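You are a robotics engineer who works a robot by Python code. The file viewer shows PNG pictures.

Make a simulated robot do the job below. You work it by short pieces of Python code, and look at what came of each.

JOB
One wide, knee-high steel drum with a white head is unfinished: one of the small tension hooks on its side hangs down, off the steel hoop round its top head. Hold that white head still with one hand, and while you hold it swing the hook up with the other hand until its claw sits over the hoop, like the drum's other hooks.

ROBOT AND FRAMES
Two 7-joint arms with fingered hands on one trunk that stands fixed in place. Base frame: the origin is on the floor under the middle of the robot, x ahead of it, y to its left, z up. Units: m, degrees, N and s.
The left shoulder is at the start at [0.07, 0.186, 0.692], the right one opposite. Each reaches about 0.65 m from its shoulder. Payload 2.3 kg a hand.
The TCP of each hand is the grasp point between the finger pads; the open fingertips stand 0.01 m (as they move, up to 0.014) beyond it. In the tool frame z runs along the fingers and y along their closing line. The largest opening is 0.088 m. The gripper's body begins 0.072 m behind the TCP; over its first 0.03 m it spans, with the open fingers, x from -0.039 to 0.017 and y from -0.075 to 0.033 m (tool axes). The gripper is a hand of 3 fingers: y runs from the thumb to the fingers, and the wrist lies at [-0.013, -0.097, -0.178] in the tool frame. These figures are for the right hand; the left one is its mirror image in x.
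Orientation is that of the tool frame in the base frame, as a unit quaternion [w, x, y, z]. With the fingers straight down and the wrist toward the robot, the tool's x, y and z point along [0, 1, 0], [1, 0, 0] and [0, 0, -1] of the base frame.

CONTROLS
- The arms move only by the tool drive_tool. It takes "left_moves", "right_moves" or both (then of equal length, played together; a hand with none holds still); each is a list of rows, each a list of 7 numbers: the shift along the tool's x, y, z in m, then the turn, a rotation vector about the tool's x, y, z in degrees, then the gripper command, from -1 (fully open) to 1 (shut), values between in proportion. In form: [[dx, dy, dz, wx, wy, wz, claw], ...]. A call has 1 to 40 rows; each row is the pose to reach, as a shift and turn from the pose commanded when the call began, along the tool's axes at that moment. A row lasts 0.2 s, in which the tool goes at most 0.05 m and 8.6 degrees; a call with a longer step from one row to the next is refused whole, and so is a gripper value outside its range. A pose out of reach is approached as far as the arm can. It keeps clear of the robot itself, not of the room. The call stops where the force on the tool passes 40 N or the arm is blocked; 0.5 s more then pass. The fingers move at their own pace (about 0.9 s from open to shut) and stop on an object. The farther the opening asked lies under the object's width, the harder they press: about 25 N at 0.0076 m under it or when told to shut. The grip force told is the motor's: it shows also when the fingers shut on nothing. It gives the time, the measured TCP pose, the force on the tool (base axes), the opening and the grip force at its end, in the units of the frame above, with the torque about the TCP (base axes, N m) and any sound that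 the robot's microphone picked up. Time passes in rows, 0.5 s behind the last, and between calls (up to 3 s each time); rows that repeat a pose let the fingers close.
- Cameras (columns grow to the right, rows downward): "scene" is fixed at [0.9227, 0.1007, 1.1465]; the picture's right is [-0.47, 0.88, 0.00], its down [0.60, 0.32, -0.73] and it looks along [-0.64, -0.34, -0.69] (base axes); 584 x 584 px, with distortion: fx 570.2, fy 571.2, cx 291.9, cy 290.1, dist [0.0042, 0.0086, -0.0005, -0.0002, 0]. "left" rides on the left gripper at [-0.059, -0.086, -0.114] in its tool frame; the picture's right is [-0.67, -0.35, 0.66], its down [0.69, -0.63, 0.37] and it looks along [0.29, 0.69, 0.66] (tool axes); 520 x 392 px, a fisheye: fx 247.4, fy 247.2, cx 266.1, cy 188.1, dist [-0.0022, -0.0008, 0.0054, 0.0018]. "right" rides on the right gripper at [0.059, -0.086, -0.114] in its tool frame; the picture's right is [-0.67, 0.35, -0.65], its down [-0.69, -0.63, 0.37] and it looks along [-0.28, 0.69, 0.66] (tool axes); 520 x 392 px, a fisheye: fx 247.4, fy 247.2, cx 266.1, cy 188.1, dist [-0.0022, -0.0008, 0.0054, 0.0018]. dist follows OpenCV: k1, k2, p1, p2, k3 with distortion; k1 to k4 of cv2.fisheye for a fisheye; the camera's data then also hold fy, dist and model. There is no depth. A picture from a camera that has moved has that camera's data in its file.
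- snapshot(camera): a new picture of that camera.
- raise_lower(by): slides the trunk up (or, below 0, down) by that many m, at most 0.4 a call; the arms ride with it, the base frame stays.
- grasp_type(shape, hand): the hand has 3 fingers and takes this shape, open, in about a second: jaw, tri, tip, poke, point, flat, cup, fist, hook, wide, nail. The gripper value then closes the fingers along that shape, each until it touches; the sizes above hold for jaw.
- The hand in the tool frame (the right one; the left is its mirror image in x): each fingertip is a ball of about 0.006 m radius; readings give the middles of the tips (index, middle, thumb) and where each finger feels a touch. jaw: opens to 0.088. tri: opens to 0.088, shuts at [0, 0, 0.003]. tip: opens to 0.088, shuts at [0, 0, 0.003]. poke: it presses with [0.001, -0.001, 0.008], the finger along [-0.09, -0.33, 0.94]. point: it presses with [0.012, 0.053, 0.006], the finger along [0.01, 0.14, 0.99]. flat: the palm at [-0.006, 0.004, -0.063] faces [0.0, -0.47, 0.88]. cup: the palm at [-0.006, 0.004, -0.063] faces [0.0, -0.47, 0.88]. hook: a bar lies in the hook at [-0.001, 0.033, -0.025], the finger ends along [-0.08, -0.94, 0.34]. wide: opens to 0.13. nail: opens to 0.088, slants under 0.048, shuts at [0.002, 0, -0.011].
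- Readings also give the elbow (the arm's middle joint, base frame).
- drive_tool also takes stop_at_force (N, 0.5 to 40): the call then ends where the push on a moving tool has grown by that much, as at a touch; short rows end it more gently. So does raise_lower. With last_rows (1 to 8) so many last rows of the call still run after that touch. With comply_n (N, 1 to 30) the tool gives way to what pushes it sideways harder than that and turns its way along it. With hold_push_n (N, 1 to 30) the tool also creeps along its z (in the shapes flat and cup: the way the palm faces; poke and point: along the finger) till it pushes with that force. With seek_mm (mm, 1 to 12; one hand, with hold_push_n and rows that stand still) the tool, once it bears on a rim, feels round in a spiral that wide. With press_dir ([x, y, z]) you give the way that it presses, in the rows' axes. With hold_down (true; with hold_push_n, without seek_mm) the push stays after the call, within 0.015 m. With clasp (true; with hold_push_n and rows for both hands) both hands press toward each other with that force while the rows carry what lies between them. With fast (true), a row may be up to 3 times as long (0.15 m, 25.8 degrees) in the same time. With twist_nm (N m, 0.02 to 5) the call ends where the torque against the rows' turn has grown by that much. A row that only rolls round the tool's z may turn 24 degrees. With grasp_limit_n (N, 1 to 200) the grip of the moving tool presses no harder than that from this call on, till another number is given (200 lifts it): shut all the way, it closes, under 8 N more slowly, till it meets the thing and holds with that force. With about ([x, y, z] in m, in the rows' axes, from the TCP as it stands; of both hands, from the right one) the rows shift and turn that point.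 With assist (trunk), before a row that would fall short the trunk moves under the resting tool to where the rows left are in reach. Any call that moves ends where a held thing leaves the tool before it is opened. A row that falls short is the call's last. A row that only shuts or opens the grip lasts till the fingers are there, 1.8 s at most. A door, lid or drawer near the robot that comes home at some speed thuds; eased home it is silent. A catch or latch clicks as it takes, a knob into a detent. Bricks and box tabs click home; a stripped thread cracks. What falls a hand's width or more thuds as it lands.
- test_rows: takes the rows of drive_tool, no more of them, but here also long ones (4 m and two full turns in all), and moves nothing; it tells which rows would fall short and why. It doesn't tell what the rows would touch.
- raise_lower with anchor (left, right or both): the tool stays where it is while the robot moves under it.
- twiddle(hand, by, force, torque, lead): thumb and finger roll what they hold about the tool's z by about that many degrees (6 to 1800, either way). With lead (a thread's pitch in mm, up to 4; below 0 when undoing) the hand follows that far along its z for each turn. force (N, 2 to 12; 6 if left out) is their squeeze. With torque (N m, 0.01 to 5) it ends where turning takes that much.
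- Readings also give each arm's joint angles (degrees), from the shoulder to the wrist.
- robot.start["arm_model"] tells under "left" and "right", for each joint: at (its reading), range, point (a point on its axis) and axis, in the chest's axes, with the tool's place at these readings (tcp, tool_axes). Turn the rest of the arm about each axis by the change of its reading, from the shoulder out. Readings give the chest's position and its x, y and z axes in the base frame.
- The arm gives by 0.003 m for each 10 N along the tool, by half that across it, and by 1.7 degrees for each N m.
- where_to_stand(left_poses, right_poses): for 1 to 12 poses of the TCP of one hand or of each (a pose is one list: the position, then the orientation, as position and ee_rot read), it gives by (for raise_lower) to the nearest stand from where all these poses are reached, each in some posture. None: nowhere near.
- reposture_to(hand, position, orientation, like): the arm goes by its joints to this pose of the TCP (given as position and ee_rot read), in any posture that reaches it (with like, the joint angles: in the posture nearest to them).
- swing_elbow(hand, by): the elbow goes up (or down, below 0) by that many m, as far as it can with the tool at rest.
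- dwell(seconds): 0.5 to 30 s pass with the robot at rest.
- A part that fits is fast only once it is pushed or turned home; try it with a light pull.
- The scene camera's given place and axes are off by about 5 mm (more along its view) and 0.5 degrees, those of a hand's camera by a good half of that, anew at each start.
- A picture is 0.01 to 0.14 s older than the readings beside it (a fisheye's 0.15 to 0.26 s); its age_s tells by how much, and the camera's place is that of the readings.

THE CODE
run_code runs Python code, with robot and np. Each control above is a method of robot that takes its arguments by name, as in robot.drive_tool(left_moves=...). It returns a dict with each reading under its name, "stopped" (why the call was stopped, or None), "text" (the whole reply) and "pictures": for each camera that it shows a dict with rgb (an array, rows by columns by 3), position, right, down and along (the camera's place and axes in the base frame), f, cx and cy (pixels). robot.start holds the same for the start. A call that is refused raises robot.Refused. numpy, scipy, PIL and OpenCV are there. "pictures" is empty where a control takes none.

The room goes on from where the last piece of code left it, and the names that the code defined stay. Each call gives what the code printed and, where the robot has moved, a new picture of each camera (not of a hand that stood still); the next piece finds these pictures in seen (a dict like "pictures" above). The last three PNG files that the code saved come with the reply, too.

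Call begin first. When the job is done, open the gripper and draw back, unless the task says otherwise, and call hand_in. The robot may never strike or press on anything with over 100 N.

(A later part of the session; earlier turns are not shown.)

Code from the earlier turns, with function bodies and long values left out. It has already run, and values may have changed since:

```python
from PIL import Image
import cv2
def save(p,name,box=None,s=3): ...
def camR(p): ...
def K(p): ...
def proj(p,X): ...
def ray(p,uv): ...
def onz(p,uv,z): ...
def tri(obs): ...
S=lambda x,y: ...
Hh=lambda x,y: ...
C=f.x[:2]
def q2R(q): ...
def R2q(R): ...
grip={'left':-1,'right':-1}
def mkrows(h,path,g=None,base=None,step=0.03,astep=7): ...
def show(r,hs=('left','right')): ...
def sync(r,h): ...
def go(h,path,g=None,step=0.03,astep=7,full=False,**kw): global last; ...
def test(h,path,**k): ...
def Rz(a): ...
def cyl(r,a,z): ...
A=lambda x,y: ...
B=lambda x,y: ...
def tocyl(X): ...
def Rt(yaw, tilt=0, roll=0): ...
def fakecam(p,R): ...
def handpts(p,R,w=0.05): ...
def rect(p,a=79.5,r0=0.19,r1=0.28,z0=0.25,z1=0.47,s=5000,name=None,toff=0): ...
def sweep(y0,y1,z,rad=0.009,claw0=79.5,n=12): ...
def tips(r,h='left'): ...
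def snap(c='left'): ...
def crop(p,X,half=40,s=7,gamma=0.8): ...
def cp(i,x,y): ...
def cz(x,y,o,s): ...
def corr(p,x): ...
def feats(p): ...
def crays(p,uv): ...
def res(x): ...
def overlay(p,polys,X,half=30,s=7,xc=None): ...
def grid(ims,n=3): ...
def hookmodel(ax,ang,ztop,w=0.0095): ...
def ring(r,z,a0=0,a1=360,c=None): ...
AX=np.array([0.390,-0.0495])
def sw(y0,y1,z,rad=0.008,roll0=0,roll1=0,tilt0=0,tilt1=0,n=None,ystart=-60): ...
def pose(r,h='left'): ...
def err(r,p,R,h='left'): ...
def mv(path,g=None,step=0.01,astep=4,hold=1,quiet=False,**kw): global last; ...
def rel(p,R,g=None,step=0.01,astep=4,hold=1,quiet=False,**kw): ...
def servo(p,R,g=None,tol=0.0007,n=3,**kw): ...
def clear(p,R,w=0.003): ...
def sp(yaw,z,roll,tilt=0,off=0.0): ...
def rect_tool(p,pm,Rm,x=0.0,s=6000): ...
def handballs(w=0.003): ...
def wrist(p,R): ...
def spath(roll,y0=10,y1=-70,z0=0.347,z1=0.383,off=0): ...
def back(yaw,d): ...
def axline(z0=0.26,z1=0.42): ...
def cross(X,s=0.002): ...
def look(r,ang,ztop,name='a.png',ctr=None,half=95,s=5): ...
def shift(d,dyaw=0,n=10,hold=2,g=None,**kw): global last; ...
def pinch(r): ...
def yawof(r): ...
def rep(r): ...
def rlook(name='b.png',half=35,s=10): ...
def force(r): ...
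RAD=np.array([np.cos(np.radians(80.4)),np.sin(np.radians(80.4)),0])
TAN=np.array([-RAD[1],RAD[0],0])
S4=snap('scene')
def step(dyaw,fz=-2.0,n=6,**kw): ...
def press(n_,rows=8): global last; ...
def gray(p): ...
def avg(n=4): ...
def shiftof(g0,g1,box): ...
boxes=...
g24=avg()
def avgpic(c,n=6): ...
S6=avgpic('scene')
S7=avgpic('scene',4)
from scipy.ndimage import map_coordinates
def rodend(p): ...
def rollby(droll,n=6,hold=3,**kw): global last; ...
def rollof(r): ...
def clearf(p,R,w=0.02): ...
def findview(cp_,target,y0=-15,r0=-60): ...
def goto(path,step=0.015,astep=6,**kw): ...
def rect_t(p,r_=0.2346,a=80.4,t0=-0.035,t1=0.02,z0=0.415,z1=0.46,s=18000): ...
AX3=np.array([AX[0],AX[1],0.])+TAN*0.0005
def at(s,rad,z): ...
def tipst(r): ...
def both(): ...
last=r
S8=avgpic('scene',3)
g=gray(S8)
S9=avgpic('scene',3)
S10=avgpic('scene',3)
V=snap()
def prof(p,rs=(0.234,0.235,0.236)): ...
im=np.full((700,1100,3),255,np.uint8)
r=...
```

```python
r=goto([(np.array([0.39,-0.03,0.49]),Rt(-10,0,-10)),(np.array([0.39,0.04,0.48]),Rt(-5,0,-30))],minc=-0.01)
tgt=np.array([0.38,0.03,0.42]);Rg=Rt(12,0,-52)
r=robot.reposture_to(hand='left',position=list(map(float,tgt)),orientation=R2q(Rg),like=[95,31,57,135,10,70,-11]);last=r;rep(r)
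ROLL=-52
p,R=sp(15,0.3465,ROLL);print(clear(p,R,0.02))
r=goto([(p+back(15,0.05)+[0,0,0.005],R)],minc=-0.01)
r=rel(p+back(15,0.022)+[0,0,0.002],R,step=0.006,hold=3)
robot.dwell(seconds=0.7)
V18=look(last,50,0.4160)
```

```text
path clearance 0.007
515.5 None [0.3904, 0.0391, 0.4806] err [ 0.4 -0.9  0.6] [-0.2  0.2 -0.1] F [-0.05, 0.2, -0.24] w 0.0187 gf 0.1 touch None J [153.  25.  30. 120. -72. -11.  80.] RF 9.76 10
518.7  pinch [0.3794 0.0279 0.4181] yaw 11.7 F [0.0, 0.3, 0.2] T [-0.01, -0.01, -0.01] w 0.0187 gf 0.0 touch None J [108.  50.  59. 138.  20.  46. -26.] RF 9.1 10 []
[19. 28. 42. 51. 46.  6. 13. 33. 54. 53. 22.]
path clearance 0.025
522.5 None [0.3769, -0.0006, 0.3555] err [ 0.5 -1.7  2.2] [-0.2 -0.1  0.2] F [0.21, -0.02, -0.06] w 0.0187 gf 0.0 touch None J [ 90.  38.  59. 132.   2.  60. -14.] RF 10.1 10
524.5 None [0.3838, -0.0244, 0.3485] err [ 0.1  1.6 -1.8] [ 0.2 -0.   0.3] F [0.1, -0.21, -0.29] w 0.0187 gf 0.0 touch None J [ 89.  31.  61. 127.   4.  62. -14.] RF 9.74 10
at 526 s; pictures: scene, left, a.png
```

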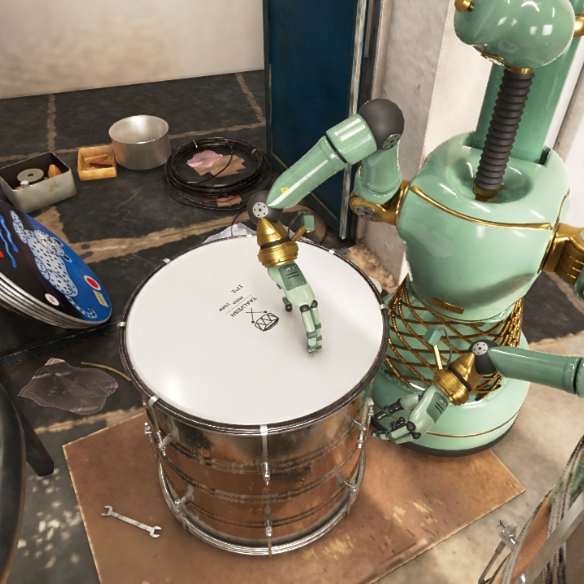

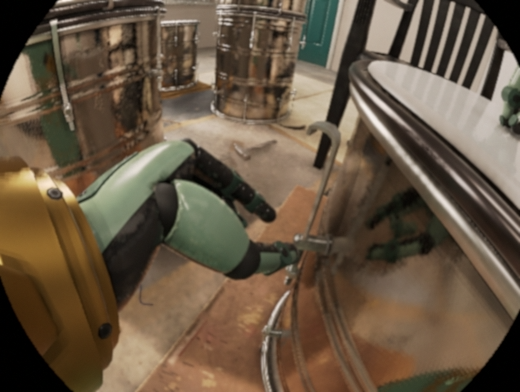

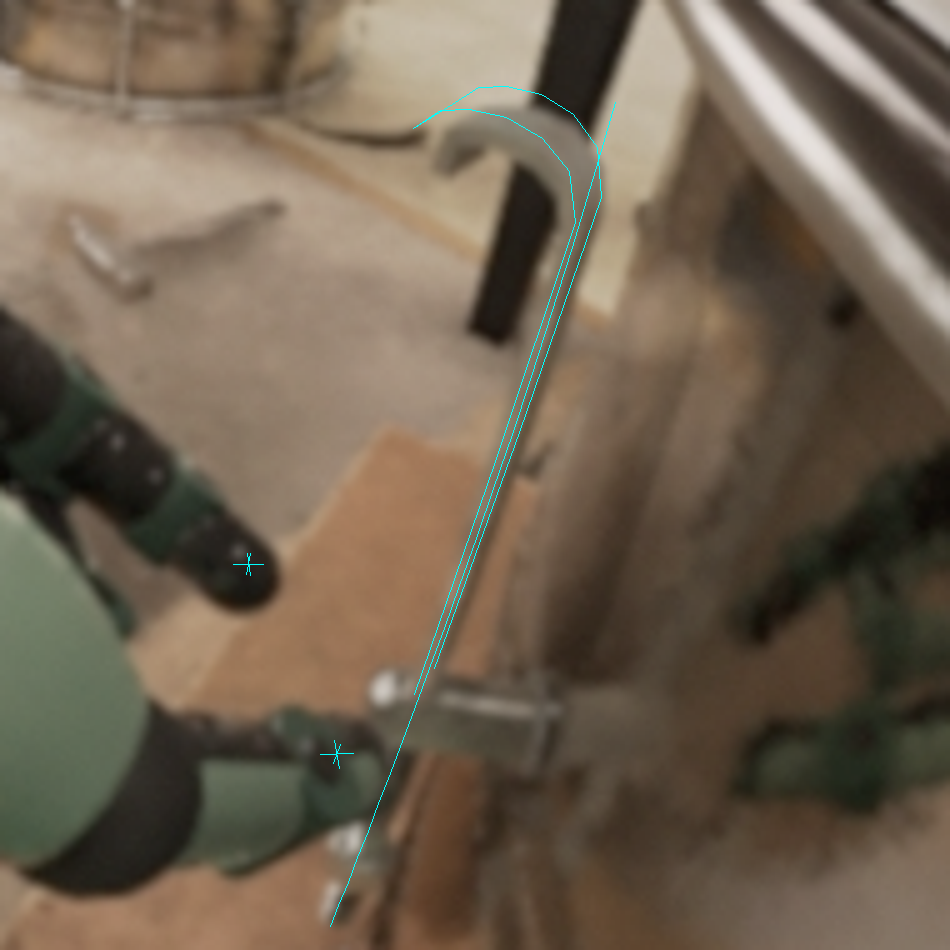

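```python
AX=np.array([0.3897,-0.0491])
p,R=sp(15,0.3465,ROLL)
r=rel(p+np.array([0,0,0.001]),R,step=0.002,hold=3,stop_at_force=4)
r=robot.drive_tool(left_moves=[[0,0,0,0,0,0,g] for g in (0.65,0.72,0.8,0.88,1,1,1,1)],grasp_limit_n=15);last=r;grip['left']=1;rep(r)
Z0=pinch(r)[2]
r=shift([0,0,0.003],n=3,hold=2,stop_at_force=6)
pics=[]
for d in(-12,-12,-10,-10):
    r=step(d,fz=-0.3)
    pics.append(overlay(snap(),[hookmodel(AX,yawof(r),0.4185)],[0.392,-0.05,0.412],half=35,s=5))
    if r['stopped']: break
Image.fromarray(np.hstack(pics)).save('a.png');print(rodend(snap('scene')))
```

```text
531.2 None [0.3909, -0.0461, 0.3491] err [ 1.8  0.7 -0.2] [ 0.1 -0.  -0.2] F [0.07, -0.36, 0.18] w 0.0187 gf 0.0 touch None J [ 86.  25.  64. 122.   6.  62. -15.] RF 9.82 10
533.7  pinch [ 0.391  -0.0487  0.3479] yaw 14.8 F [-1.26, -0.58, -0.08] T [0.02, 0.03, 0.0] w 0.0068 gf 14.8 touch [[-0.0022, 0.0001, 0.0017], None, [0.0002, -0.0014, 0.0002]] J [ 86.  25.  64. 122.   6.  62. -15.] RF 9.66 10 []
535.5  pinch [ 0.3902 -0.0488  0.3497] yaw 14.8 F [-4.16, -0.25, -0.14] T [0.08, 0.05, 0.01] w 0.0055 gf 15.1 touch [[-0.0064, 0.0002, -0.0001], None, [-0.0005, -0.002, 0.0022]] J [ 87.  26.  64. 122.   6.  62. -15.] RF 9.21 10 []
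537.7  pinch [ 0.3897 -0.0484  0.3501] yaw 3.0 F [-0.17, 0.68, -0.62] T [-0.01, 0.0, 0.02] w 0.0052 gf 6.8 touch [[-0.0011, 0.0009, 0.0017], None, [-0.0017, -0.0002, 0.0018]] J [ 90.  31.  61. 119.   3.  42. -19.] RF 11.22 10 []
540.4  pinch [ 0.3893 -0.0485  0.3501] yaw -9.4 F [1.36, 0.19, -0.73] T [-0.01, -0.01, 0.04] w 0.0054 gf 7.1 touch [[-0.0004, 0.0012, 0.0018], None, [-0.0005, -0.001, 0.0012]] J [ 93.  32.  59. 111.   2.  21. -23.] RF 10.92 10 []
543.4  pinch [ 0.3893 -0.0468  0.35  ] yaw -19.1 F [1.26, -0.74, -0.38] T [0.04, 0.02, -0.02] w 0.0039 gf 7.1 touch [[-0.0048, 0.0009, 0.0014], None, [-0.0025, -0.0008, 0.0033]] J [ 93.  32.  58. 102.  -0.   4. -25.] RF 9.76 10 []
546.0  pinch [ 0.3887 -0.0489  0.3515] yaw -29.2 F [1.5, 0.4, -0.63] T [0.02, 0.01, -0.02] w 0.0018 gf 6.5 touch [[-0.0009, 0.0004, 0.002], None, [-0.0012, -0.0017, 0.0021]] J [ 93.  29.  59.  91.  -2. -13. -27.] RF 10.05 10 []
(np.float64(0.2618), np.float64(0.3286))
at 547 s; pictures: scene, left, a.png
```

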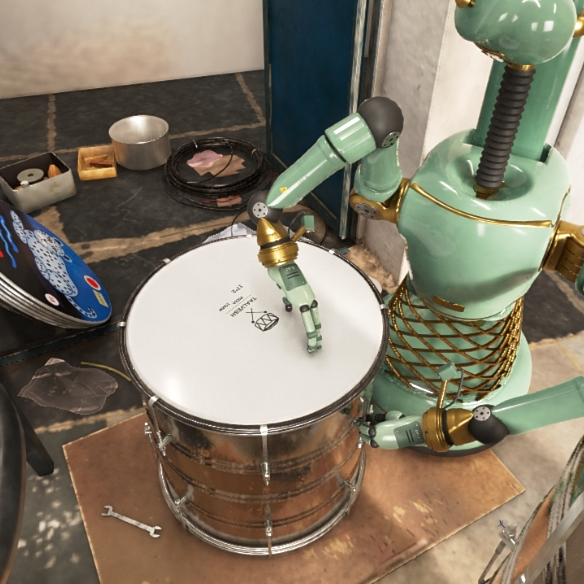

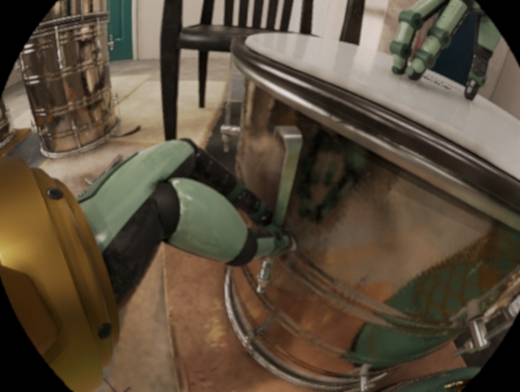

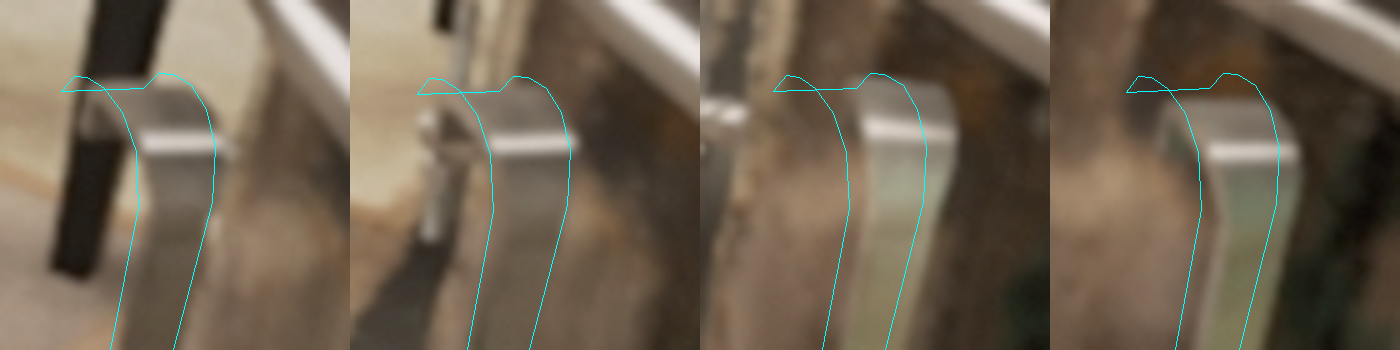

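```python
for d in(12,12,12,12):
    r=step(d,fz=-0.3)
    if r['stopped']: break
r=shift([0,0,0],n=1,hold=3,grasp_limit_n=200)
print(clear(*sp(19,0.364,ROLL)),clear(*sp(42,0.364,ROLL)))
F_=force(last);r=shift([0.0002*F_[0],0.0002*F_[1],0.015],n=10,hold=2,stop_at_force=7)
for d in(12,11):
    r=step(d,fz=-0.3)
print(rodend(snap('scene')))
for i in range(9):
    F_=force(last)
    r=shift([0.00015*F_[0],0.00015*F_[1],0.003],n=3,hold=2,stop_at_force=7);h=rodend(snap('scene'));print('   ',h)
    if h[0]>0.2900 or r['stopped']: break
```

```text
551.4  pinch [ 0.3891 -0.0485  0.3504] yaw -17.1 F [-0.94, -1.69, -0.44] T [-0.03, 0.01, 0.0] w 0.0035 gf 14.6 touch [[-0.0017, -0.0005, 0.0024], None, [-0.0006, -0.0017, 0.0017]] J [ 93.  32.  58. 103.  -0.   7. -24.] RF 9.76 10 []
553.8  pinch [ 0.3907 -0.0481  0.3517] yaw -5.3 F [-0.65, 0.5, -0.63] T [0.02, -0.03, -0.04] w 0.0021 gf 6.3 touch [[-0.0008, 0.0004, 0.0016], None, [-0.0014, -0.0019, 0.0016]] J [ 92.  32.  59. 113.   2.  28. -21.] RF 9.85 10 []
556.0  pinch [ 0.389  -0.0488  0.3507] yaw 6.6 F [1.01, -0.4, -0.44] T [0.0, 0.02, 0.0] w 0.0022 gf 7.6 touch [[-0.0009, 0.0004, 0.0025], None, [-0.0005, -0.0005, 0.0021]] J [ 88.  30.  63. 120.   5.  48. -19.] RF 10.01 10 []
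558.2  pinch [ 0.3911 -0.0491  0.3512] yaw 18.8 F [0.96, 0.81, -0.37] T [-0.02, 0.01, -0.02] w 0.0044 gf 6.8 touch [[-0.0014, 0.0002, 0.0016], None, [-0.0007, -0.0021, 0.0023]] J [ 85.  24.  65. 123.   7.  69. -14.] RF 9.97 10 []
559.7  pinch [ 0.39   -0.0494  0.3517] yaw 18.8 F [-0.06, 0.09, -0.3] T [-0.01, 0.01, 0.03] w 0.0021 gf 11.0 touch [[-0.0024, -0.0006, 0.0019], None, [0.0004, -0.002, 0.0035]] J [ 85.  23.  65. 123.   7.  68. -14.] RF 10.02 10 []
[16. 25. 40. 52. 45.  9. 15. 29. 47. 48. 29.] [18. 29. 43. 51. 35.  6.  8. 15. 22. 13. 15.]
562.5  pinch [ 0.3907 -0.0482  0.3668] yaw 18.8 F [2.11, 0.29, -0.51] T [0.01, -0.01, -0.01] w 0.0011 gf 11.3 touch [[-0.0011, 0.0009, 0.0033], None, [-0.0011, -0.0021, 0.0026]] J [ 88.  24.  67. 125.  10.  69. -15.] RF 9.9 10 []
565.0  pinch [ 0.3904 -0.0499  0.3647] yaw 30.7 F [-0.97, 0.03, -0.65] T [0.0, 0.06, 0.02] w 0.0014 gf 14.6 touch [[-0.0049, 0.0016, 0.0002], None, [-0.0005, -0.0016, 0.0019]] J [ 85.  16.  69. 124.  14.  87.  -9.] RF 10.13 10 []
567.2  pinch [ 0.3934 -0.0524  0.3661] yaw 41.6 F [9.27, -8.81, -0.39] T [0.07, -0.01, -0.02] w 0.0013 gf 25.5 touch [[-0.0016, 0.0016, -0.002], None, [-0.0039, 0.0, -0.0033]] J [ 82.   7.  72. 118.  18. 100.  -4.] RF 9.81 10 []
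(np.float64(0.25), np.float64(0.3312))
569.2  pinch [ 0.3947 -0.0532  0.3689] yaw 41.6 F [5.87, -9.68, -0.45] T [0.12, 0.02, -0.03] w 0.0015 gf 25.0 touch [[-0.002, 0.0, -0.0028], None, [-0.0041, -0.0011, -0.0053]] J [ 82.   7.  73. 118.  19. 100.  -5.] RF 10.27 10 []
    (np.float64(0.25), np.float64(0.3311))
571.3  pinch [ 0.3945 -0.055   0.3711] yaw 41.7 F [2.29, -5.16, -0.21] T [0.06, -0.01, 0.01] w 0.0012 gf 25.5 touch None J [ 82.   7.  74. 118.  20. 100.  -5.] RF 10.18 10 []
    (np.float64(0.25), np.float64(0.3311))
573.2  pinch [ 0.3942 -0.0539  0.3757] yaw 41.7 F [5.55, -5.24, -0.32] T [0.07, 0.01, -0.01] w 0.0012 gf 25.0 touch [[-0.0032, 0.0002, -0.0013], None, None] J [ 83.   7.  74. 118.  20. 100.  -5.] RF 10.06 10 []
    (np.float64(0.25), np.float64(0.3312))
575.1  pinch [ 0.3938 -0.0545  0.3775] yaw 41.6 F [2.56, -5.61, -0.65] T [0.06, 0.01, 0.01] w 0.0012 gf 24.6 touch None J [ 83.   7.  74. 119.  21. 100.  -5.] RF 10.09 10 []
    (np.float64(0.25), np.float64(0.3312))
577.0  pinch [ 0.3954 -0.0552  0.3794] yaw 41.8 F [0.95, -3.24, -1.48] T [0.03, 0.0, -0.01] w 0.0011 gf 24.7 touch None J [ 84.   7.  75. 118.  21. 100.  -6.] RF 10.09 10 []
    (np.float64(0.25), np.float64(0.3312))
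578.9  pinch [ 0.3951 -0.0559  0.3838] yaw 41.7 F [0.45, -3.02, -1.65] T [0.03, 0.0, 0.03] w 0.001 gf 24.3 touch None J [ 84.   7.  76. 119.  22. 101.  -6.] RF 10.52 10 []
    (np.float64(0.25), np.float64(0.3311))
580.8  pinch [ 0.3966 -0.0554  0.3838] yaw 41.7 F [-0.58, -2.32, -2.94] T [-0.05, -0.08, -0.08] w 0.0009 gf 25.1 touch [None, None, [-0.0115, -0.0262, -0.049]] J [ 84.   7.  76. 120.  22. 102.  -6.] RF 11.67 10 []
    (np.float64(0.25), np.float64(0.3311))
582.9 stopped in row 4 (left hand): the force on the tool changed  pinch [ 0.3955 -0.055   0.3859] yaw 41.2 F [3.4, 2.9, -8.3] T [-0.23, -0.19, -0.25] w 0.0004 gf 25.0 touch [None, None, [-0.0115, -0.0257, -0.0467]] J [ 85.   6.  76. 122.  21. 103.  -5.] RF 2.4 10 []
    (np.float64(0.25), np.float64(0.3311))
at 584 s; pictures: scene, left
```

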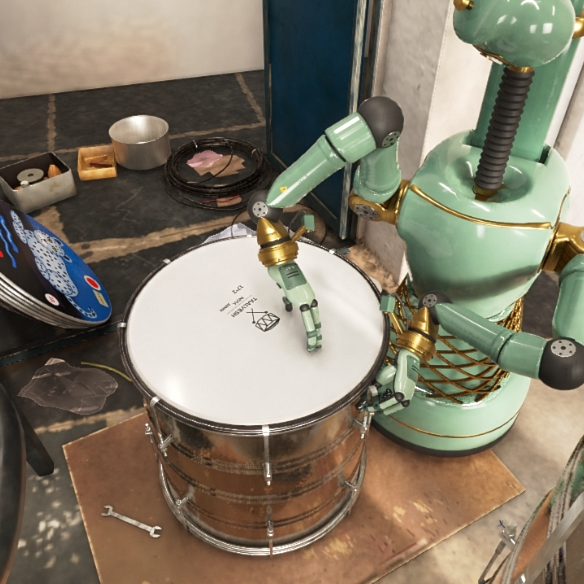

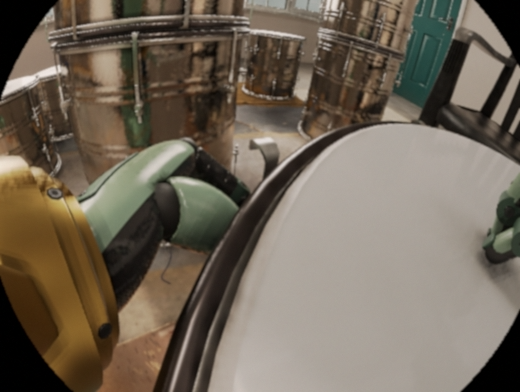

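```python
r=shift([0,0,-0.005],n=3,hold=4)
r=robot.dwell(seconds=1.5);last=r;rep(r);print(r['right_position'],r.get('right_touch'),r['left_fingertips'])
S11=avgpic('scene',3);g=gray(S11)
for k,b in boxes.items(): print(k,shiftof(g24,g,b))
Image.fromarray(np.hstack([np.array(Image.fromarray(p_['rgb']).crop((335,370,395,450)).resize((540,720),Image.BICUBIC)) for p_ in(S6,S11)])).save('b.png')
```

```text
588.1  pinch [ 0.3953 -0.0556  0.3805] yaw 41.5 F [1.45, -0.37, -0.57] T [-0.03, 0.01, 0.0] w 0.0007 gf 16.8 touch None J [ 84.   6.  75. 120.  21. 102.  -5.] RF 9.36 10 []
589.9  pinch [ 0.3939 -0.055   0.3799] yaw 41.5 F [1.7, -2.07, -0.05] T [0.04, -0.03, 0.0] w 0.0 gf 25.4 touch [[-0.0017, 0.0031, -0.0109], None, None] J [ 84.   7.  75. 119.  21. 100.  -5.] RF 11.22 10 []
[0.3371, -0.1926, 0.4553] [None, [-0.0095, 0.0522, 0.0102], [0.0028, -0.0509, 0.0067]] [[-0.0016, -0.0013, 0.0018], [0.0074, -0.0019, -0.0491], [-0.0071, 0.0014, -0.0002]]
logo (0.87, 0.38, 0.986)
claw35 (2.55, 0.56, 0.99)
claw-11 (1.65, 1.49, 0.98)
hoop60 (1.13, 0.54, 0.999)
hoop70 (1.07, 0.47, 0.998)
claw-57 (0.43, 1.47, 0.997)
lug35 (2.35, 0.71, 0.962)
wrench (0.05, 0.04, 0.999)
bottom (1.82, 0.53, 0.979)
at 591 s; pictures: scene, left, b.png
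```

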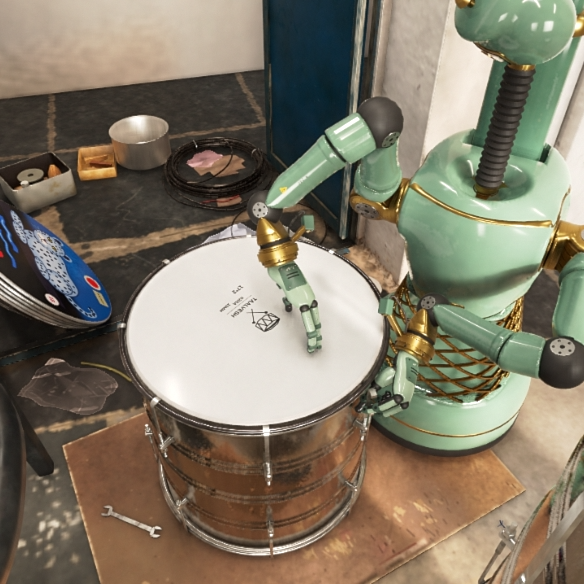

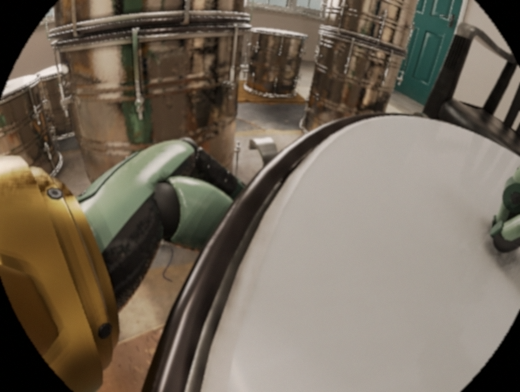

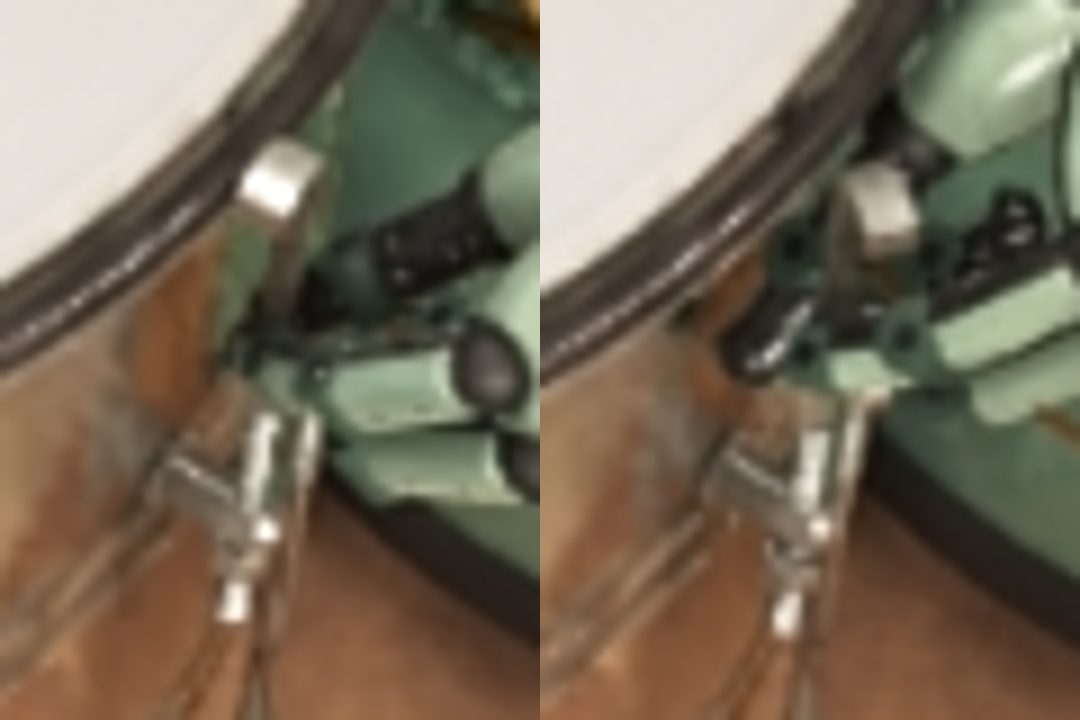

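```python
r=shift([0.0003,-0.0005,-0.014],n=8,hold=2,stop_at_force=7)
r=shift([0,0,0],n=1,hold=6,g=0.62)
r=shift(back(41,0.032),n=12,hold=2,stop_at_force=5)
if not r['stopped']:
    r=goto([(pose(r)[0]+np.array([0,0.015,0.0]),Rt(15,0,ROLL))],minc=-0.02)
robot.dwell(seconds=0.7)
V19=look(last,45,0.4160,half=110,s=4)
```

```text
595.8  pinch [ 0.3943 -0.0542  0.3672] yaw 41.4 F [0.69, -1.02, -0.09] T [0.02, 0.02, -0.01] w 0.0 gf 15.6 touch [[-0.0026, 0.002, -0.0117], None, None] J [ 82.   6.  72. 118.  19.  99.  -4.] RF 10.5 10 []
598.9  pinch [ 0.3959 -0.0519  0.3673] yaw 41.7 F [1.94, 4.86, 0.38] T [0.02, -0.04, -0.02] w 0.0175 gf 0.0 touch [None, None, [-0.001, -0.0194, 0.0043]] J [ 82.   7.  72. 118.  19.  99.  -4.] RF 10.09 10 []
602.2  pinch [ 0.3704 -0.0318  0.3678] yaw 41.5 F [-0.24, 0.18, 0.25] T [0.0, 0.02, 0.05] w 0.0163 gf 0.0 touch None J [ 82.  10.  70. 127.  18. 105.  -1.] RF 10.54 10 []
path clearance -0.008
604.7 None [0.3725, -0.0155, 0.3699] err [ 3.4 -0.2  0.6] [-0.2 -0.1 -0.1] F [0.35, -0.1, 0.06] w 0.0163 gf 0.0 touch None J [ 93.  33.  60. 133.   5.  63. -13.] RF 10.64 10
at 606 s; pictures: scene, left, a.png
```

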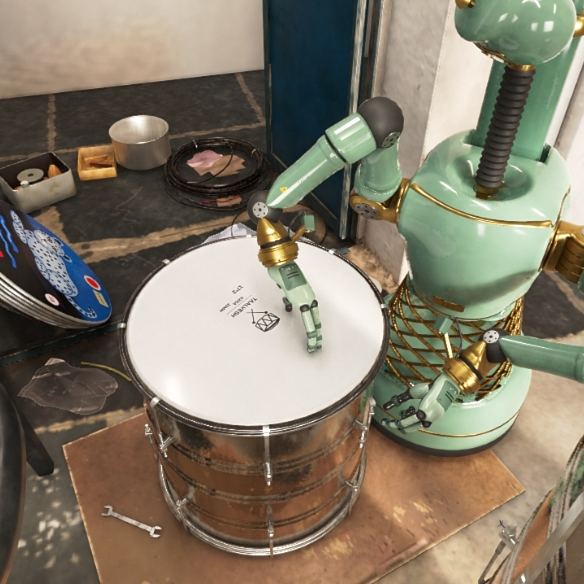

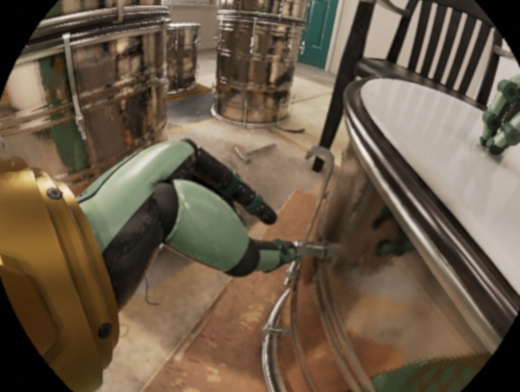

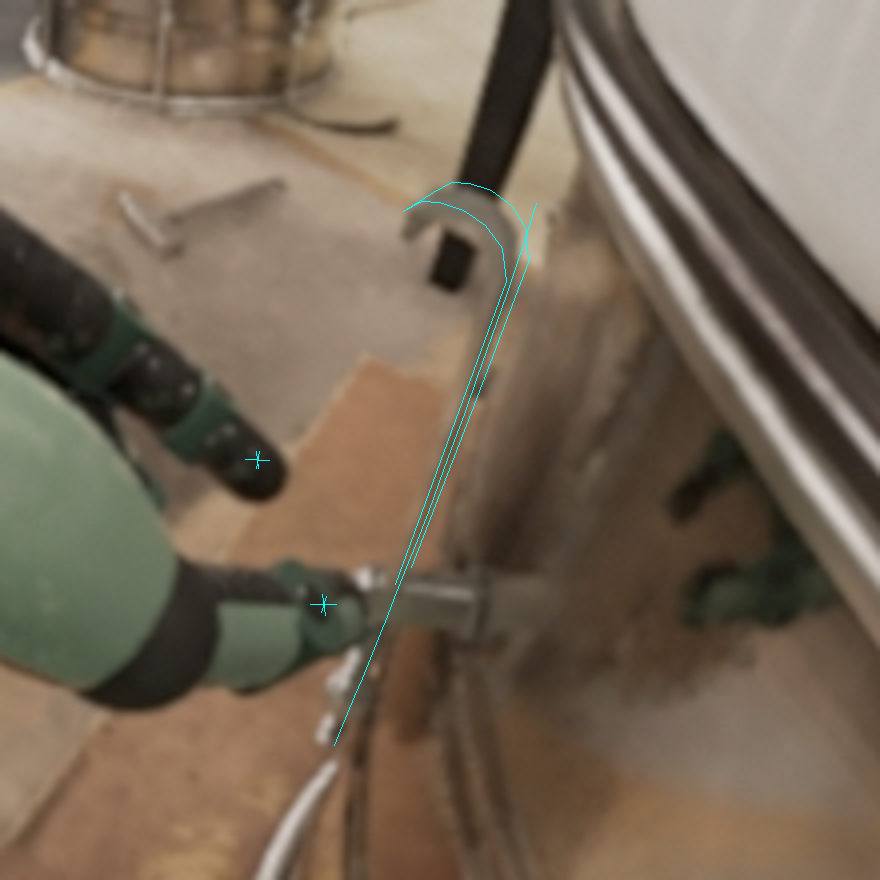

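```python
C0=C.copy();AX0=np.array([0.3899,-0.0490])
feat={'claw35':(263,430,.445),'claw-11':(152,400,.445),'claw-57':(121,323,.445),'logo':(264,320,.445),'lug35':(266,470,.33)}
def drumpose(p):
    g=gray(p);A_=[];b_=[]
    for k,(u,v,z) in feat.items():
        s_=shiftof(g24,g,boxes[k])
        if s_ is None or s_[2]<0.93: continue
        X0=onz(p,(u,v),z);X1=onz(p,(u+s_[0],v+s_[1]),z);d=X0[:2]-C0
        A_+=[[1,0,-d[1]],[0,1,d[0]]];b_+=list((X1-X0)[:2])
    x,*_=np.linalg.lstsq(np.array(A_),np.array(b_),rcond=None);return x,np.abs(np.array(A_)@x-b_).max()
def update(p):
    global C,AX,RAD,TAN,A0,AX3
    x,e=drumpose(p);C=C0+x[:2];AX=C+Rz(np.degrees(x[2]))[:2,:2]@(AX0-C0);A0=80.4+np.degrees(x[2])
    RAD=np.array([np.cos(np.radians(A0)),np.sin(np.radians(A0)),0]);TAN=np.array([-RAD[1],RAD[0],0]);AX3=np.array([*AX,0.])
    print('drum shift',x[:2]*1000,np.degrees(x[2]),'res',e*1000,'AX',AX)
S12=avgpic('scene',4);update(S12)
def rodend(p):
    g=gray(p);zz=np.arange(0.25,0.345,0.0001);a=A0-0.9
    pr=np.mean([map_coordinates(g,proj(p,[cyl(r_,a,z) for z in zz]).T[::-1],order=3) for r_ in(0.234,0.235,0.236)],0)
    i=np.argmax(pr>175)
    pl=np.mean([map_coordinates(g,proj(p,[cyl(r_,a,z) for z in zz]).T[::-1],order=3) for r_ in(0.220,0.223,0.226)],0)
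    m=(zz>0.322)&(zz<0.334);w=np.maximum(pl[m]-pl[m].mean(),0)
    return round(float(zz[i]),4),round(float((zz[m]*w).sum()/w.sum()),4)
print(rodend(S12))
V19=look(last,50,0.4160,half=110,s=4)
```

```text
drum shift [0.4691 1.7148] 0.5594762163195468 res 0.20501635591646614 AX [ 0.3881 -0.0469]
(0.2605, 0.3286)
at 610 s; pictures: a.png
```

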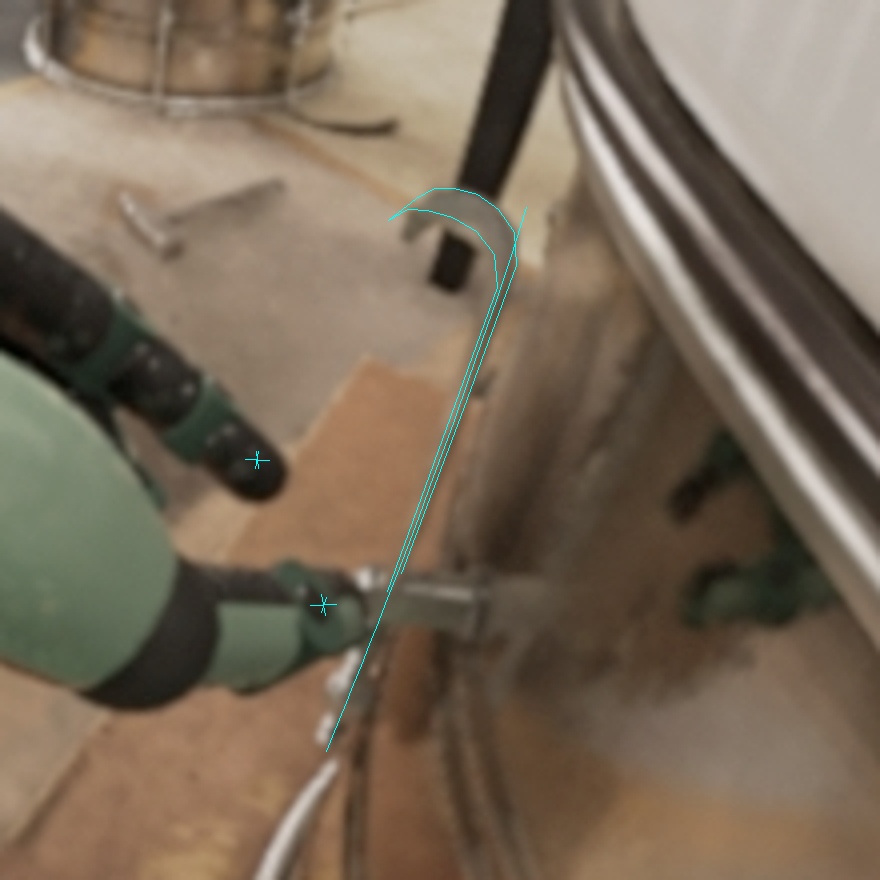

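```python
ROLL=-60
p,R=sp(22,0.360,ROLL);print(clear(p,R,0.02),clear(*sp(40,0.375,ROLL)),clear(*sp(40,0.39,ROLL)),clear(*sp(-45,0.392,ROLL)))
r=goto([(p+back(22,0.025),R)],minc=-0.02)
r=rel(p,R,step=0.002,hold=3,stop_at_force=4)
r=robot.dwell(seconds=0.6);last=r;print(pinch(r),AX)
V=look(last,50,0.4160,half=90,s=5)
```

```text
[21. 31. 47. 53. 47.  5. 11. 33. 55. 54. 29.] [18. 29. 41. 52. 38.  7.  9. 18. 32. 25. 21.] [18. 28. 33. 46. 29.  7.  9. 10. 32. 25. 35.] [  8.   8.  10.  25.  26.  18.  25.  37.  36.  93. 106.]
path clearance -0.001
613.3 None [0.3763, -0.0215, 0.3608] err [-1.5 -0.2 -0.7] [ 0.  -0.1 -0.1] F [0.19, -0.08, -0.07] w 0.0163 gf 0.0 touch None J [ 83.  30.  60. 131.  -6.  73.  -4.] RF 10.16 10
617.3 None [0.3895, -0.0431, 0.3611] err [ 2.4  1.4 -0.4] [ 0.1 -0.1  0.1] F [0.15, 0.14, 0.08] w 0.0163 gf 0.1 touch None J [ 83.  24.  63. 125.  -3.  72.  -4.] RF 10.04 10
[ 0.3904 -0.045   0.3596] [ 0.3881 -0.0469]
at 619 s; pictures: scene, left, a.png
```

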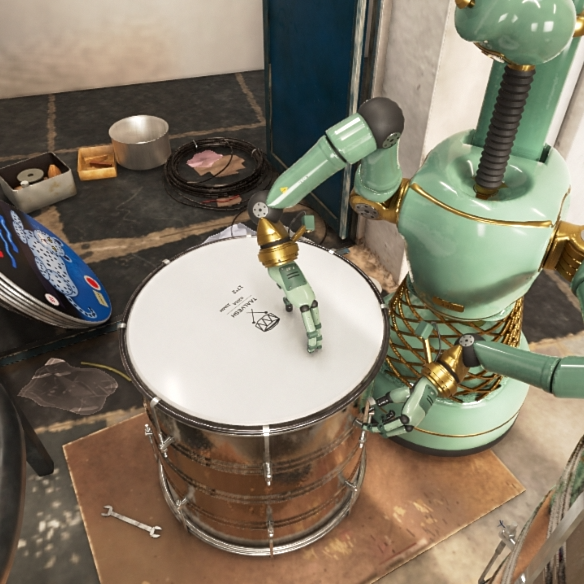

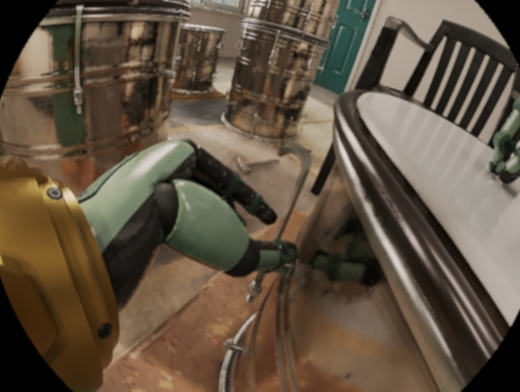

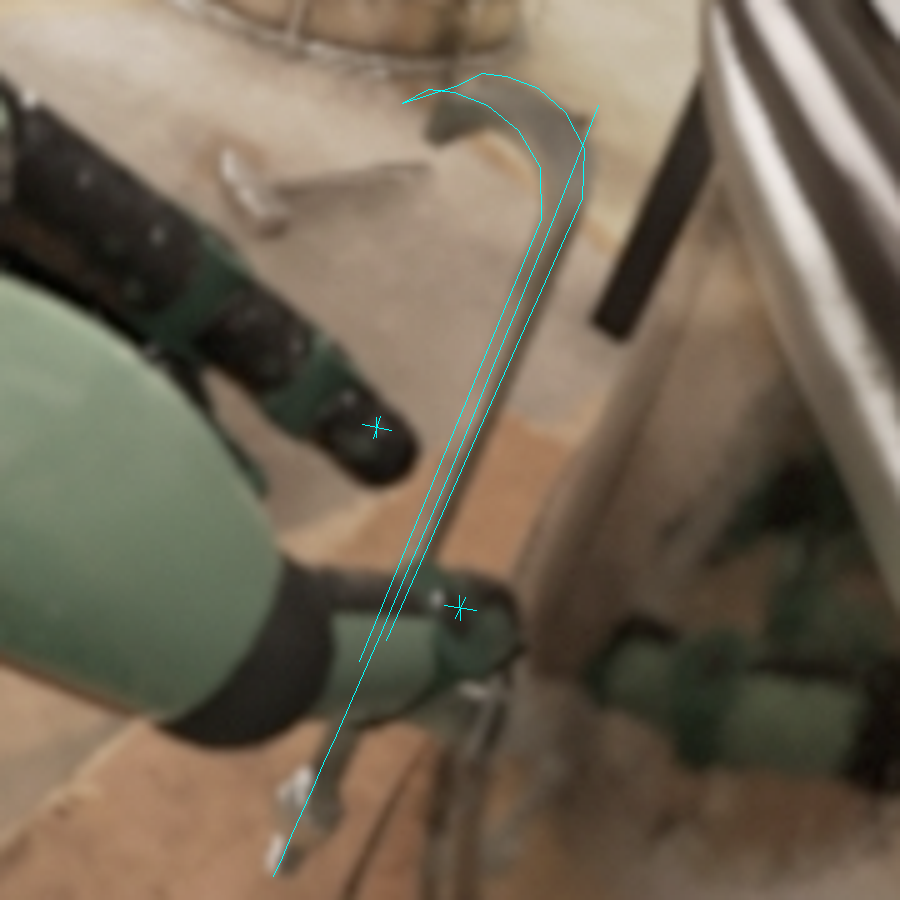

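```python
def lift_():
    a,b=rodend(snap('scene'));return round((a-b+0.0681)*1000,1)
def gstep(dyaw=0,dz=0,n=None,hold=3,lim=8,**kw):
    F_=force(last);d=np.clip(0.0002*F_[:2],-0.0006,0.0006)
    off=pinch(last)[:2]+d-AX
    if np.linalg.norm(off)>0.0025: d=d-off*(1-0.0025/np.linalg.norm(off))
    r=shift([d[0],d[1],dz],dyaw=dyaw,n=n or max(2,int(np.ceil(max(abs(dyaw)/1.7,abs(dz)/0.001)))),hold=hold,stop_at_force=lim,**kw)
    assert np.linalg.norm(force(r)[:2])<7.5,'side load'
    return r
r=shift([-0.0018,-0.0011,0],n=3,hold=3)
r=robot.drive_tool(left_moves=[[0,0,0,0,0,0,g] for g in (0.65,0.72,0.8,0.88,1,1,1,1)],grasp_limit_n=16);last=r;grip['left']=1;rep(r)
r=gstep(dz=0.012);print(lift_())
r=gstep(dyaw=9);r=gstep(dyaw=9);print(lift_())
for i in range(9):
    r=gstep(dz=0.003,hold=2);h=lift_();print('   lift',h)
    if h>28.8 or r['stopped']: break
```

```text
622.4  pinch [ 0.3881 -0.047   0.3599] yaw 21.9 F [-0.1, 0.16, -0.16] T [0.0, 0.03, 0.0] w 0.0163 gf 0.2 touch None J [ 83.  24.  63. 125.  -3.  73.  -4.] RF 9.97 10 []
624.8  pinch [ 0.3879 -0.0471  0.36  ] yaw 21.9 F [-0.7, -0.41, 0.11] T [-0.01, 0.02, -0.05] w 0.0059 gf 16.0 touch [[-0.0025, 0.0028, 0.0011], None, [0.0006, 0.0003, 0.0025]] J [ 83.  24.  63. 125.  -3.  73.  -4.] RF 10.42 10 []
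628.6  pinch [ 0.3875 -0.0464  0.3719] yaw 22.0 F [-0.47, -0.53, -0.26] T [0.01, 0.0, -0.02] w 0.0055 gf 16.4 touch [[-0.0006, 0.0014, 0.0009], None, [-0.0012, -0.0011, 0.002]] J [ 84.  25.  65. 127.  -1.  73.  -6.] RF 10.21 10 []
12.6
631.2  pinch [ 0.3876 -0.0467  0.3716] yaw 31.2 F [-1.0, 0.83, -0.3] T [0.01, -0.01, 0.05] w 0.0055 gf 15.8 touch [[-0.0007, 0.0018, 0.0009], None, [-0.0013, -0.0005, 0.0014]] J [ 81.  18.  67. 126.   3.  88.  -4.] RF 10.28 10 []
633.7  pinch [ 0.3865 -0.0455  0.3722] yaw 40.2 F [-1.44, -0.35, -0.37] T [0.05, 0.01, -0.01] w 0.0053 gf 15.8 touch [[-0.0005, 0.0018, 0.0016], None, [-0.0013, -0.001, 0.001]] J [ 78.  11.  70. 123.   6. 101.  -1.] RF 10.12 10 []
12.9
635.5  pinch [ 0.3876 -0.0461  0.374 ] yaw 40.2 F [-0.44, 0.23, -0.04] T [0.05, 0.0, 0.04] w 0.0052 gf 16.7 touch [[-0.0008, 0.0011, 0.0009], None, [-0.0024, -0.0009, 0.002]] J [ 78.  11.  71. 123.   6. 101.  -2.] RF 10.38 10 []
   lift 15.9
637.7  pinch [ 0.3863 -0.0462  0.3764] yaw 40.2 F [1.67, 0.51, -0.7] T [0.0, 0.03, -0.01] w 0.0052 gf 15.9 touch [[-0.001, 0.0022, 0.0014], None, [-0.001, 0.0, 0.0011]] J [ 78.  11.  71. 124.   7. 102.  -2.] RF 10.63 10 []
   lift 18.9
640.4  pinch [ 0.386 -0.048  0.38 ] yaw 40.3 F [-0.27, 1.48, -0.47] T [0.01, 0.01, -0.03] w 0.0052 gf 16.2 touch [[-0.0008, 0.0023, 0.0021], None, [-0.0009, 0.0002, 0.0014]] J [ 79.  11.  72. 124.   7. 102.  -2.] RF 10.32 10 []
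   lift 21.9
642.3  pinch [ 0.3861 -0.0473  0.3834] yaw 40.2 F [-0.39, -0.12, -0.72] T [-0.04, 0.0, -0.02] w 0.0052 gf 16.0 touch [[-0.0007, 0.0026, 0.0022], None, [-0.0014, 0.0002, 0.001]] J [ 79.  11.  72. 124.   8. 102.  -2.] RF 9.93 10 []
   lift 24.8
644.2  pinch [ 0.3876 -0.0478  0.3854] yaw 40.2 F [-0.16, -0.91, -0.37] T [-0.01, 0.01, 0.01] w 0.0055 gf 15.9 touch [[-0.0016, 0.0025, 0.0023], None, [-0.0017, -0.0002, 0.0012]] J [ 80.  11.  72. 125.   8. 102.  -2.] RF 9.73 10 []
   lift 26.8
646.1  pinch [ 0.3857 -0.0468  0.3894] yaw 40.2 F [0.92, -0.32, -0.01] T [0.01, 0.03, 0.01] w 0.0055 gf 16.8 touch [[-0.0008, 0.0014, 0.0025], None, [-0.0015, 0.0002, 0.0003]] J [ 80.  11.  73. 125.   9. 102.  -3.] RF 9.63 10 []
   lift 31.1
at 647 s; pictures: scene, left
```

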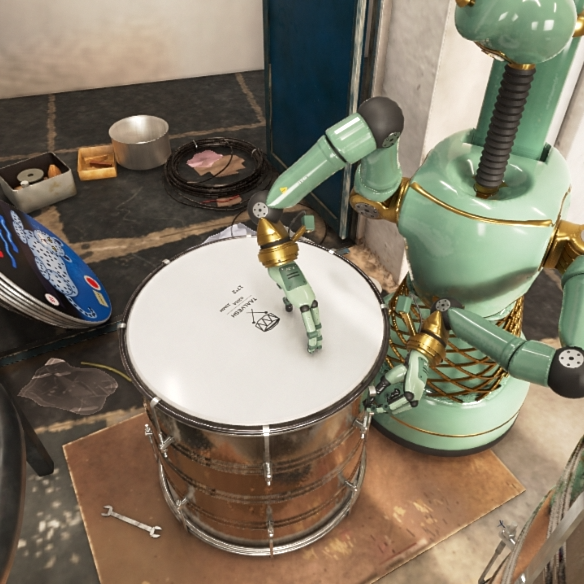

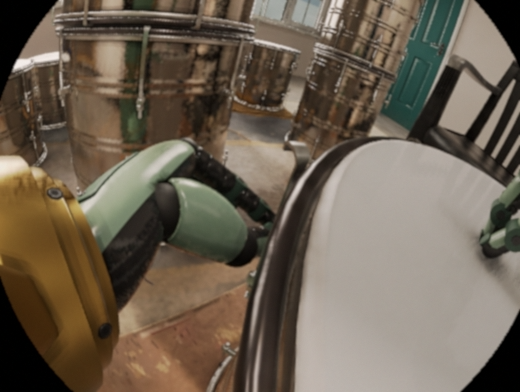

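```python
for i in range(6):
    r=gstep(dz=0.0015,hold=3);h=lift_();print('   lift',h)
    if force(r)[2]<-4 or r['stopped']: break
```

```text
649.9  pinch [ 0.3878 -0.0471  0.3905] yaw 40.2 F [0.23, -0.21, -2.38] T [-0.05, 0.0, 0.02] w 0.0055 gf 15.7 touch [[-0.0009, 0.0015, 0.002], None, [-0.0004, 0.0003, 0.001]] J [ 80.  11.  73. 125.   9. 102.  -3.] RF 9.44 10 []
   lift 32.6
651.9  pinch [ 0.3868 -0.0465  0.3905] yaw 40.2 F [0.1, -1.49, -5.11] T [-0.03, 0.03, 0.01] w 0.005 gf 16.1 touch [[-0.0021, 0.0028, 0.002], None, [0.0002, 0.0, 0.0006]] J [ 80.  11.  73. 125.  10. 102.  -3.] RF 9.85 10 []
   lift 32.5
at 652 s; pictures: scene
```

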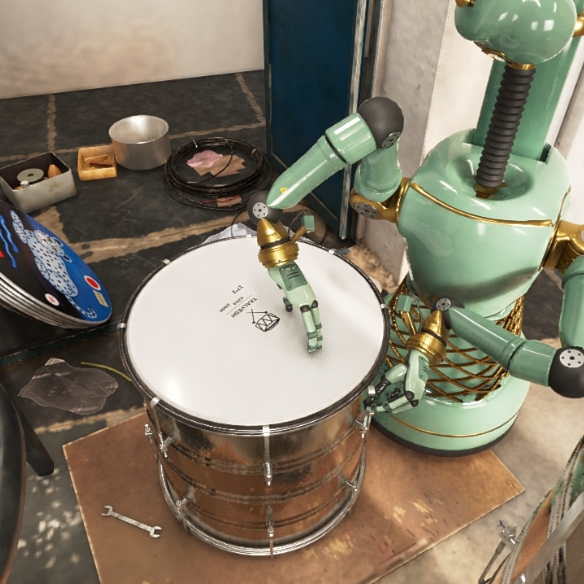

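```python
def zc(fz): return float(np.clip(0.0003*(force(last)[2]-fz),-0.0008,0.0008))
for d in(-12,-12,-12,-8):
    r=gstep(dyaw=d,dz=zc(-2))
pics=[];sc=[];SL=[]
def both():
    V=snap();pics.append(overlay(V,[hookmodel(AX,yawof(last),0.4455)],at(0.004,0,0.438),half=26,s=5))
    s_=snap('scene');SL.append(s_);sc.append(crop(s_,[0.391,-0.050,0.436],10,13,1.0)[0])
both()
for d in(-5,-5,-5,-6):
    r=gstep(dyaw=d,dz=zc(-3));both()
Image.fromarray(np.vstack([np.hstack(pics),np.hstack(sc)])).save('a.png')
```

```text
656.8  pinch [ 0.3871 -0.0475  0.3909] yaw 28.3 F [-2.65, 3.34, -3.58] T [-0.01, 0.04, -0.02] w 0.0044 gf 16.0 touch [[-0.0019, 0.0018, 0.0019], None, [-0.001, 0.0007, 0.0023]] J [ 83.  21.  71. 129.   6.  85.  -8.] RF 10.84 10 []
659.8  pinch [ 0.3874 -0.0465  0.3905] yaw 16.1 F [-1.01, 1.85, -1.24] T [0.0, 0.0, -0.04] w 0.0044 gf 15.8 touch [[-0.0018, 0.002, 0.0019], None, [-0.0022, -0.0006, 0.002]] J [ 87.  30.  68. 128.   2.  64. -11.] RF 11.14 10 []
662.4  pinch [ 0.3869 -0.0464  0.391 ] yaw 3.9 F [1.99, 0.24, -1.16] T [0.0, -0.01, 0.03] w 0.0043 gf 16.0 touch [[-0.0023, 0.0019, 0.0021], None, [-0.0021, 0.0001, 0.0012]] J [ 90.  36.  65. 124.   0.  41. -15.] RF 9.96 10 []
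664.3  pinch [ 0.3867 -0.0458  0.3905] yaw -3.5 F [0.5, -0.27, -0.27] T [-0.03, 0.0, -0.04] w 0.0037 gf 16.6 touch [[-0.0006, 0.0016, 0.0021], None, [-0.0024, 0.0008, 0.0019]] J [ 91.  38.  64. 118.  -1.  27. -17.] RF 10.96 10 []
666.9  pinch [ 0.3862 -0.0466  0.3919] yaw -8.6 F [1.96, -1.09, -2.71] T [0.04, -0.01, 0.02] w 0.0037 gf 16.5 touch [[-0.0008, 0.0015, 0.0015], None, [-0.0013, -0.0007, 0.003]] J [ 92.  38.  64. 115.  -2.  18. -18.] RF 9.97 10 []
669.3  pinch [ 0.3867 -0.0475  0.3921] yaw -13.7 F [-0.66, 1.19, -0.79] T [-0.04, 0.01, 0.01] w 0.0033 gf 15.5 touch [[-0.0009, 0.0026, 0.0022], None, [-0.0017, -0.0007, 0.0018]] J [ 92.  38.  64. 110.  -2.   9. -19.] RF 10.0 10 []
671.7  pinch [ 0.3869 -0.0476  0.3924] yaw -19.0 F [-1.45, 2.66, -1.9] T [0.0, 0.03, 0.03] w 0.0033 gf 16.2 touch [[-0.0016, 0.0011, 0.002], None, [0.0004, -0.0011, 0.0022]] J [ 92.  37.  64. 104.  -3.  -1. -20.] RF 10.04 10 []
674.3  pinch [ 0.3864 -0.0471  0.3923] yaw -24.8 F [1.97, -0.42, -3.57] T [0.03, 0.02, 0.05] w 0.0041 gf 15.6 touch [[-0.0014, 0.0018, 0.0029], None, [-0.0008, -0.0003, 0.0017]] J [ 93.  35.  64.  98.  -4. -10. -20.] RF 10.34 10 []
at 675 s; pictures: scene, left, a.png
```

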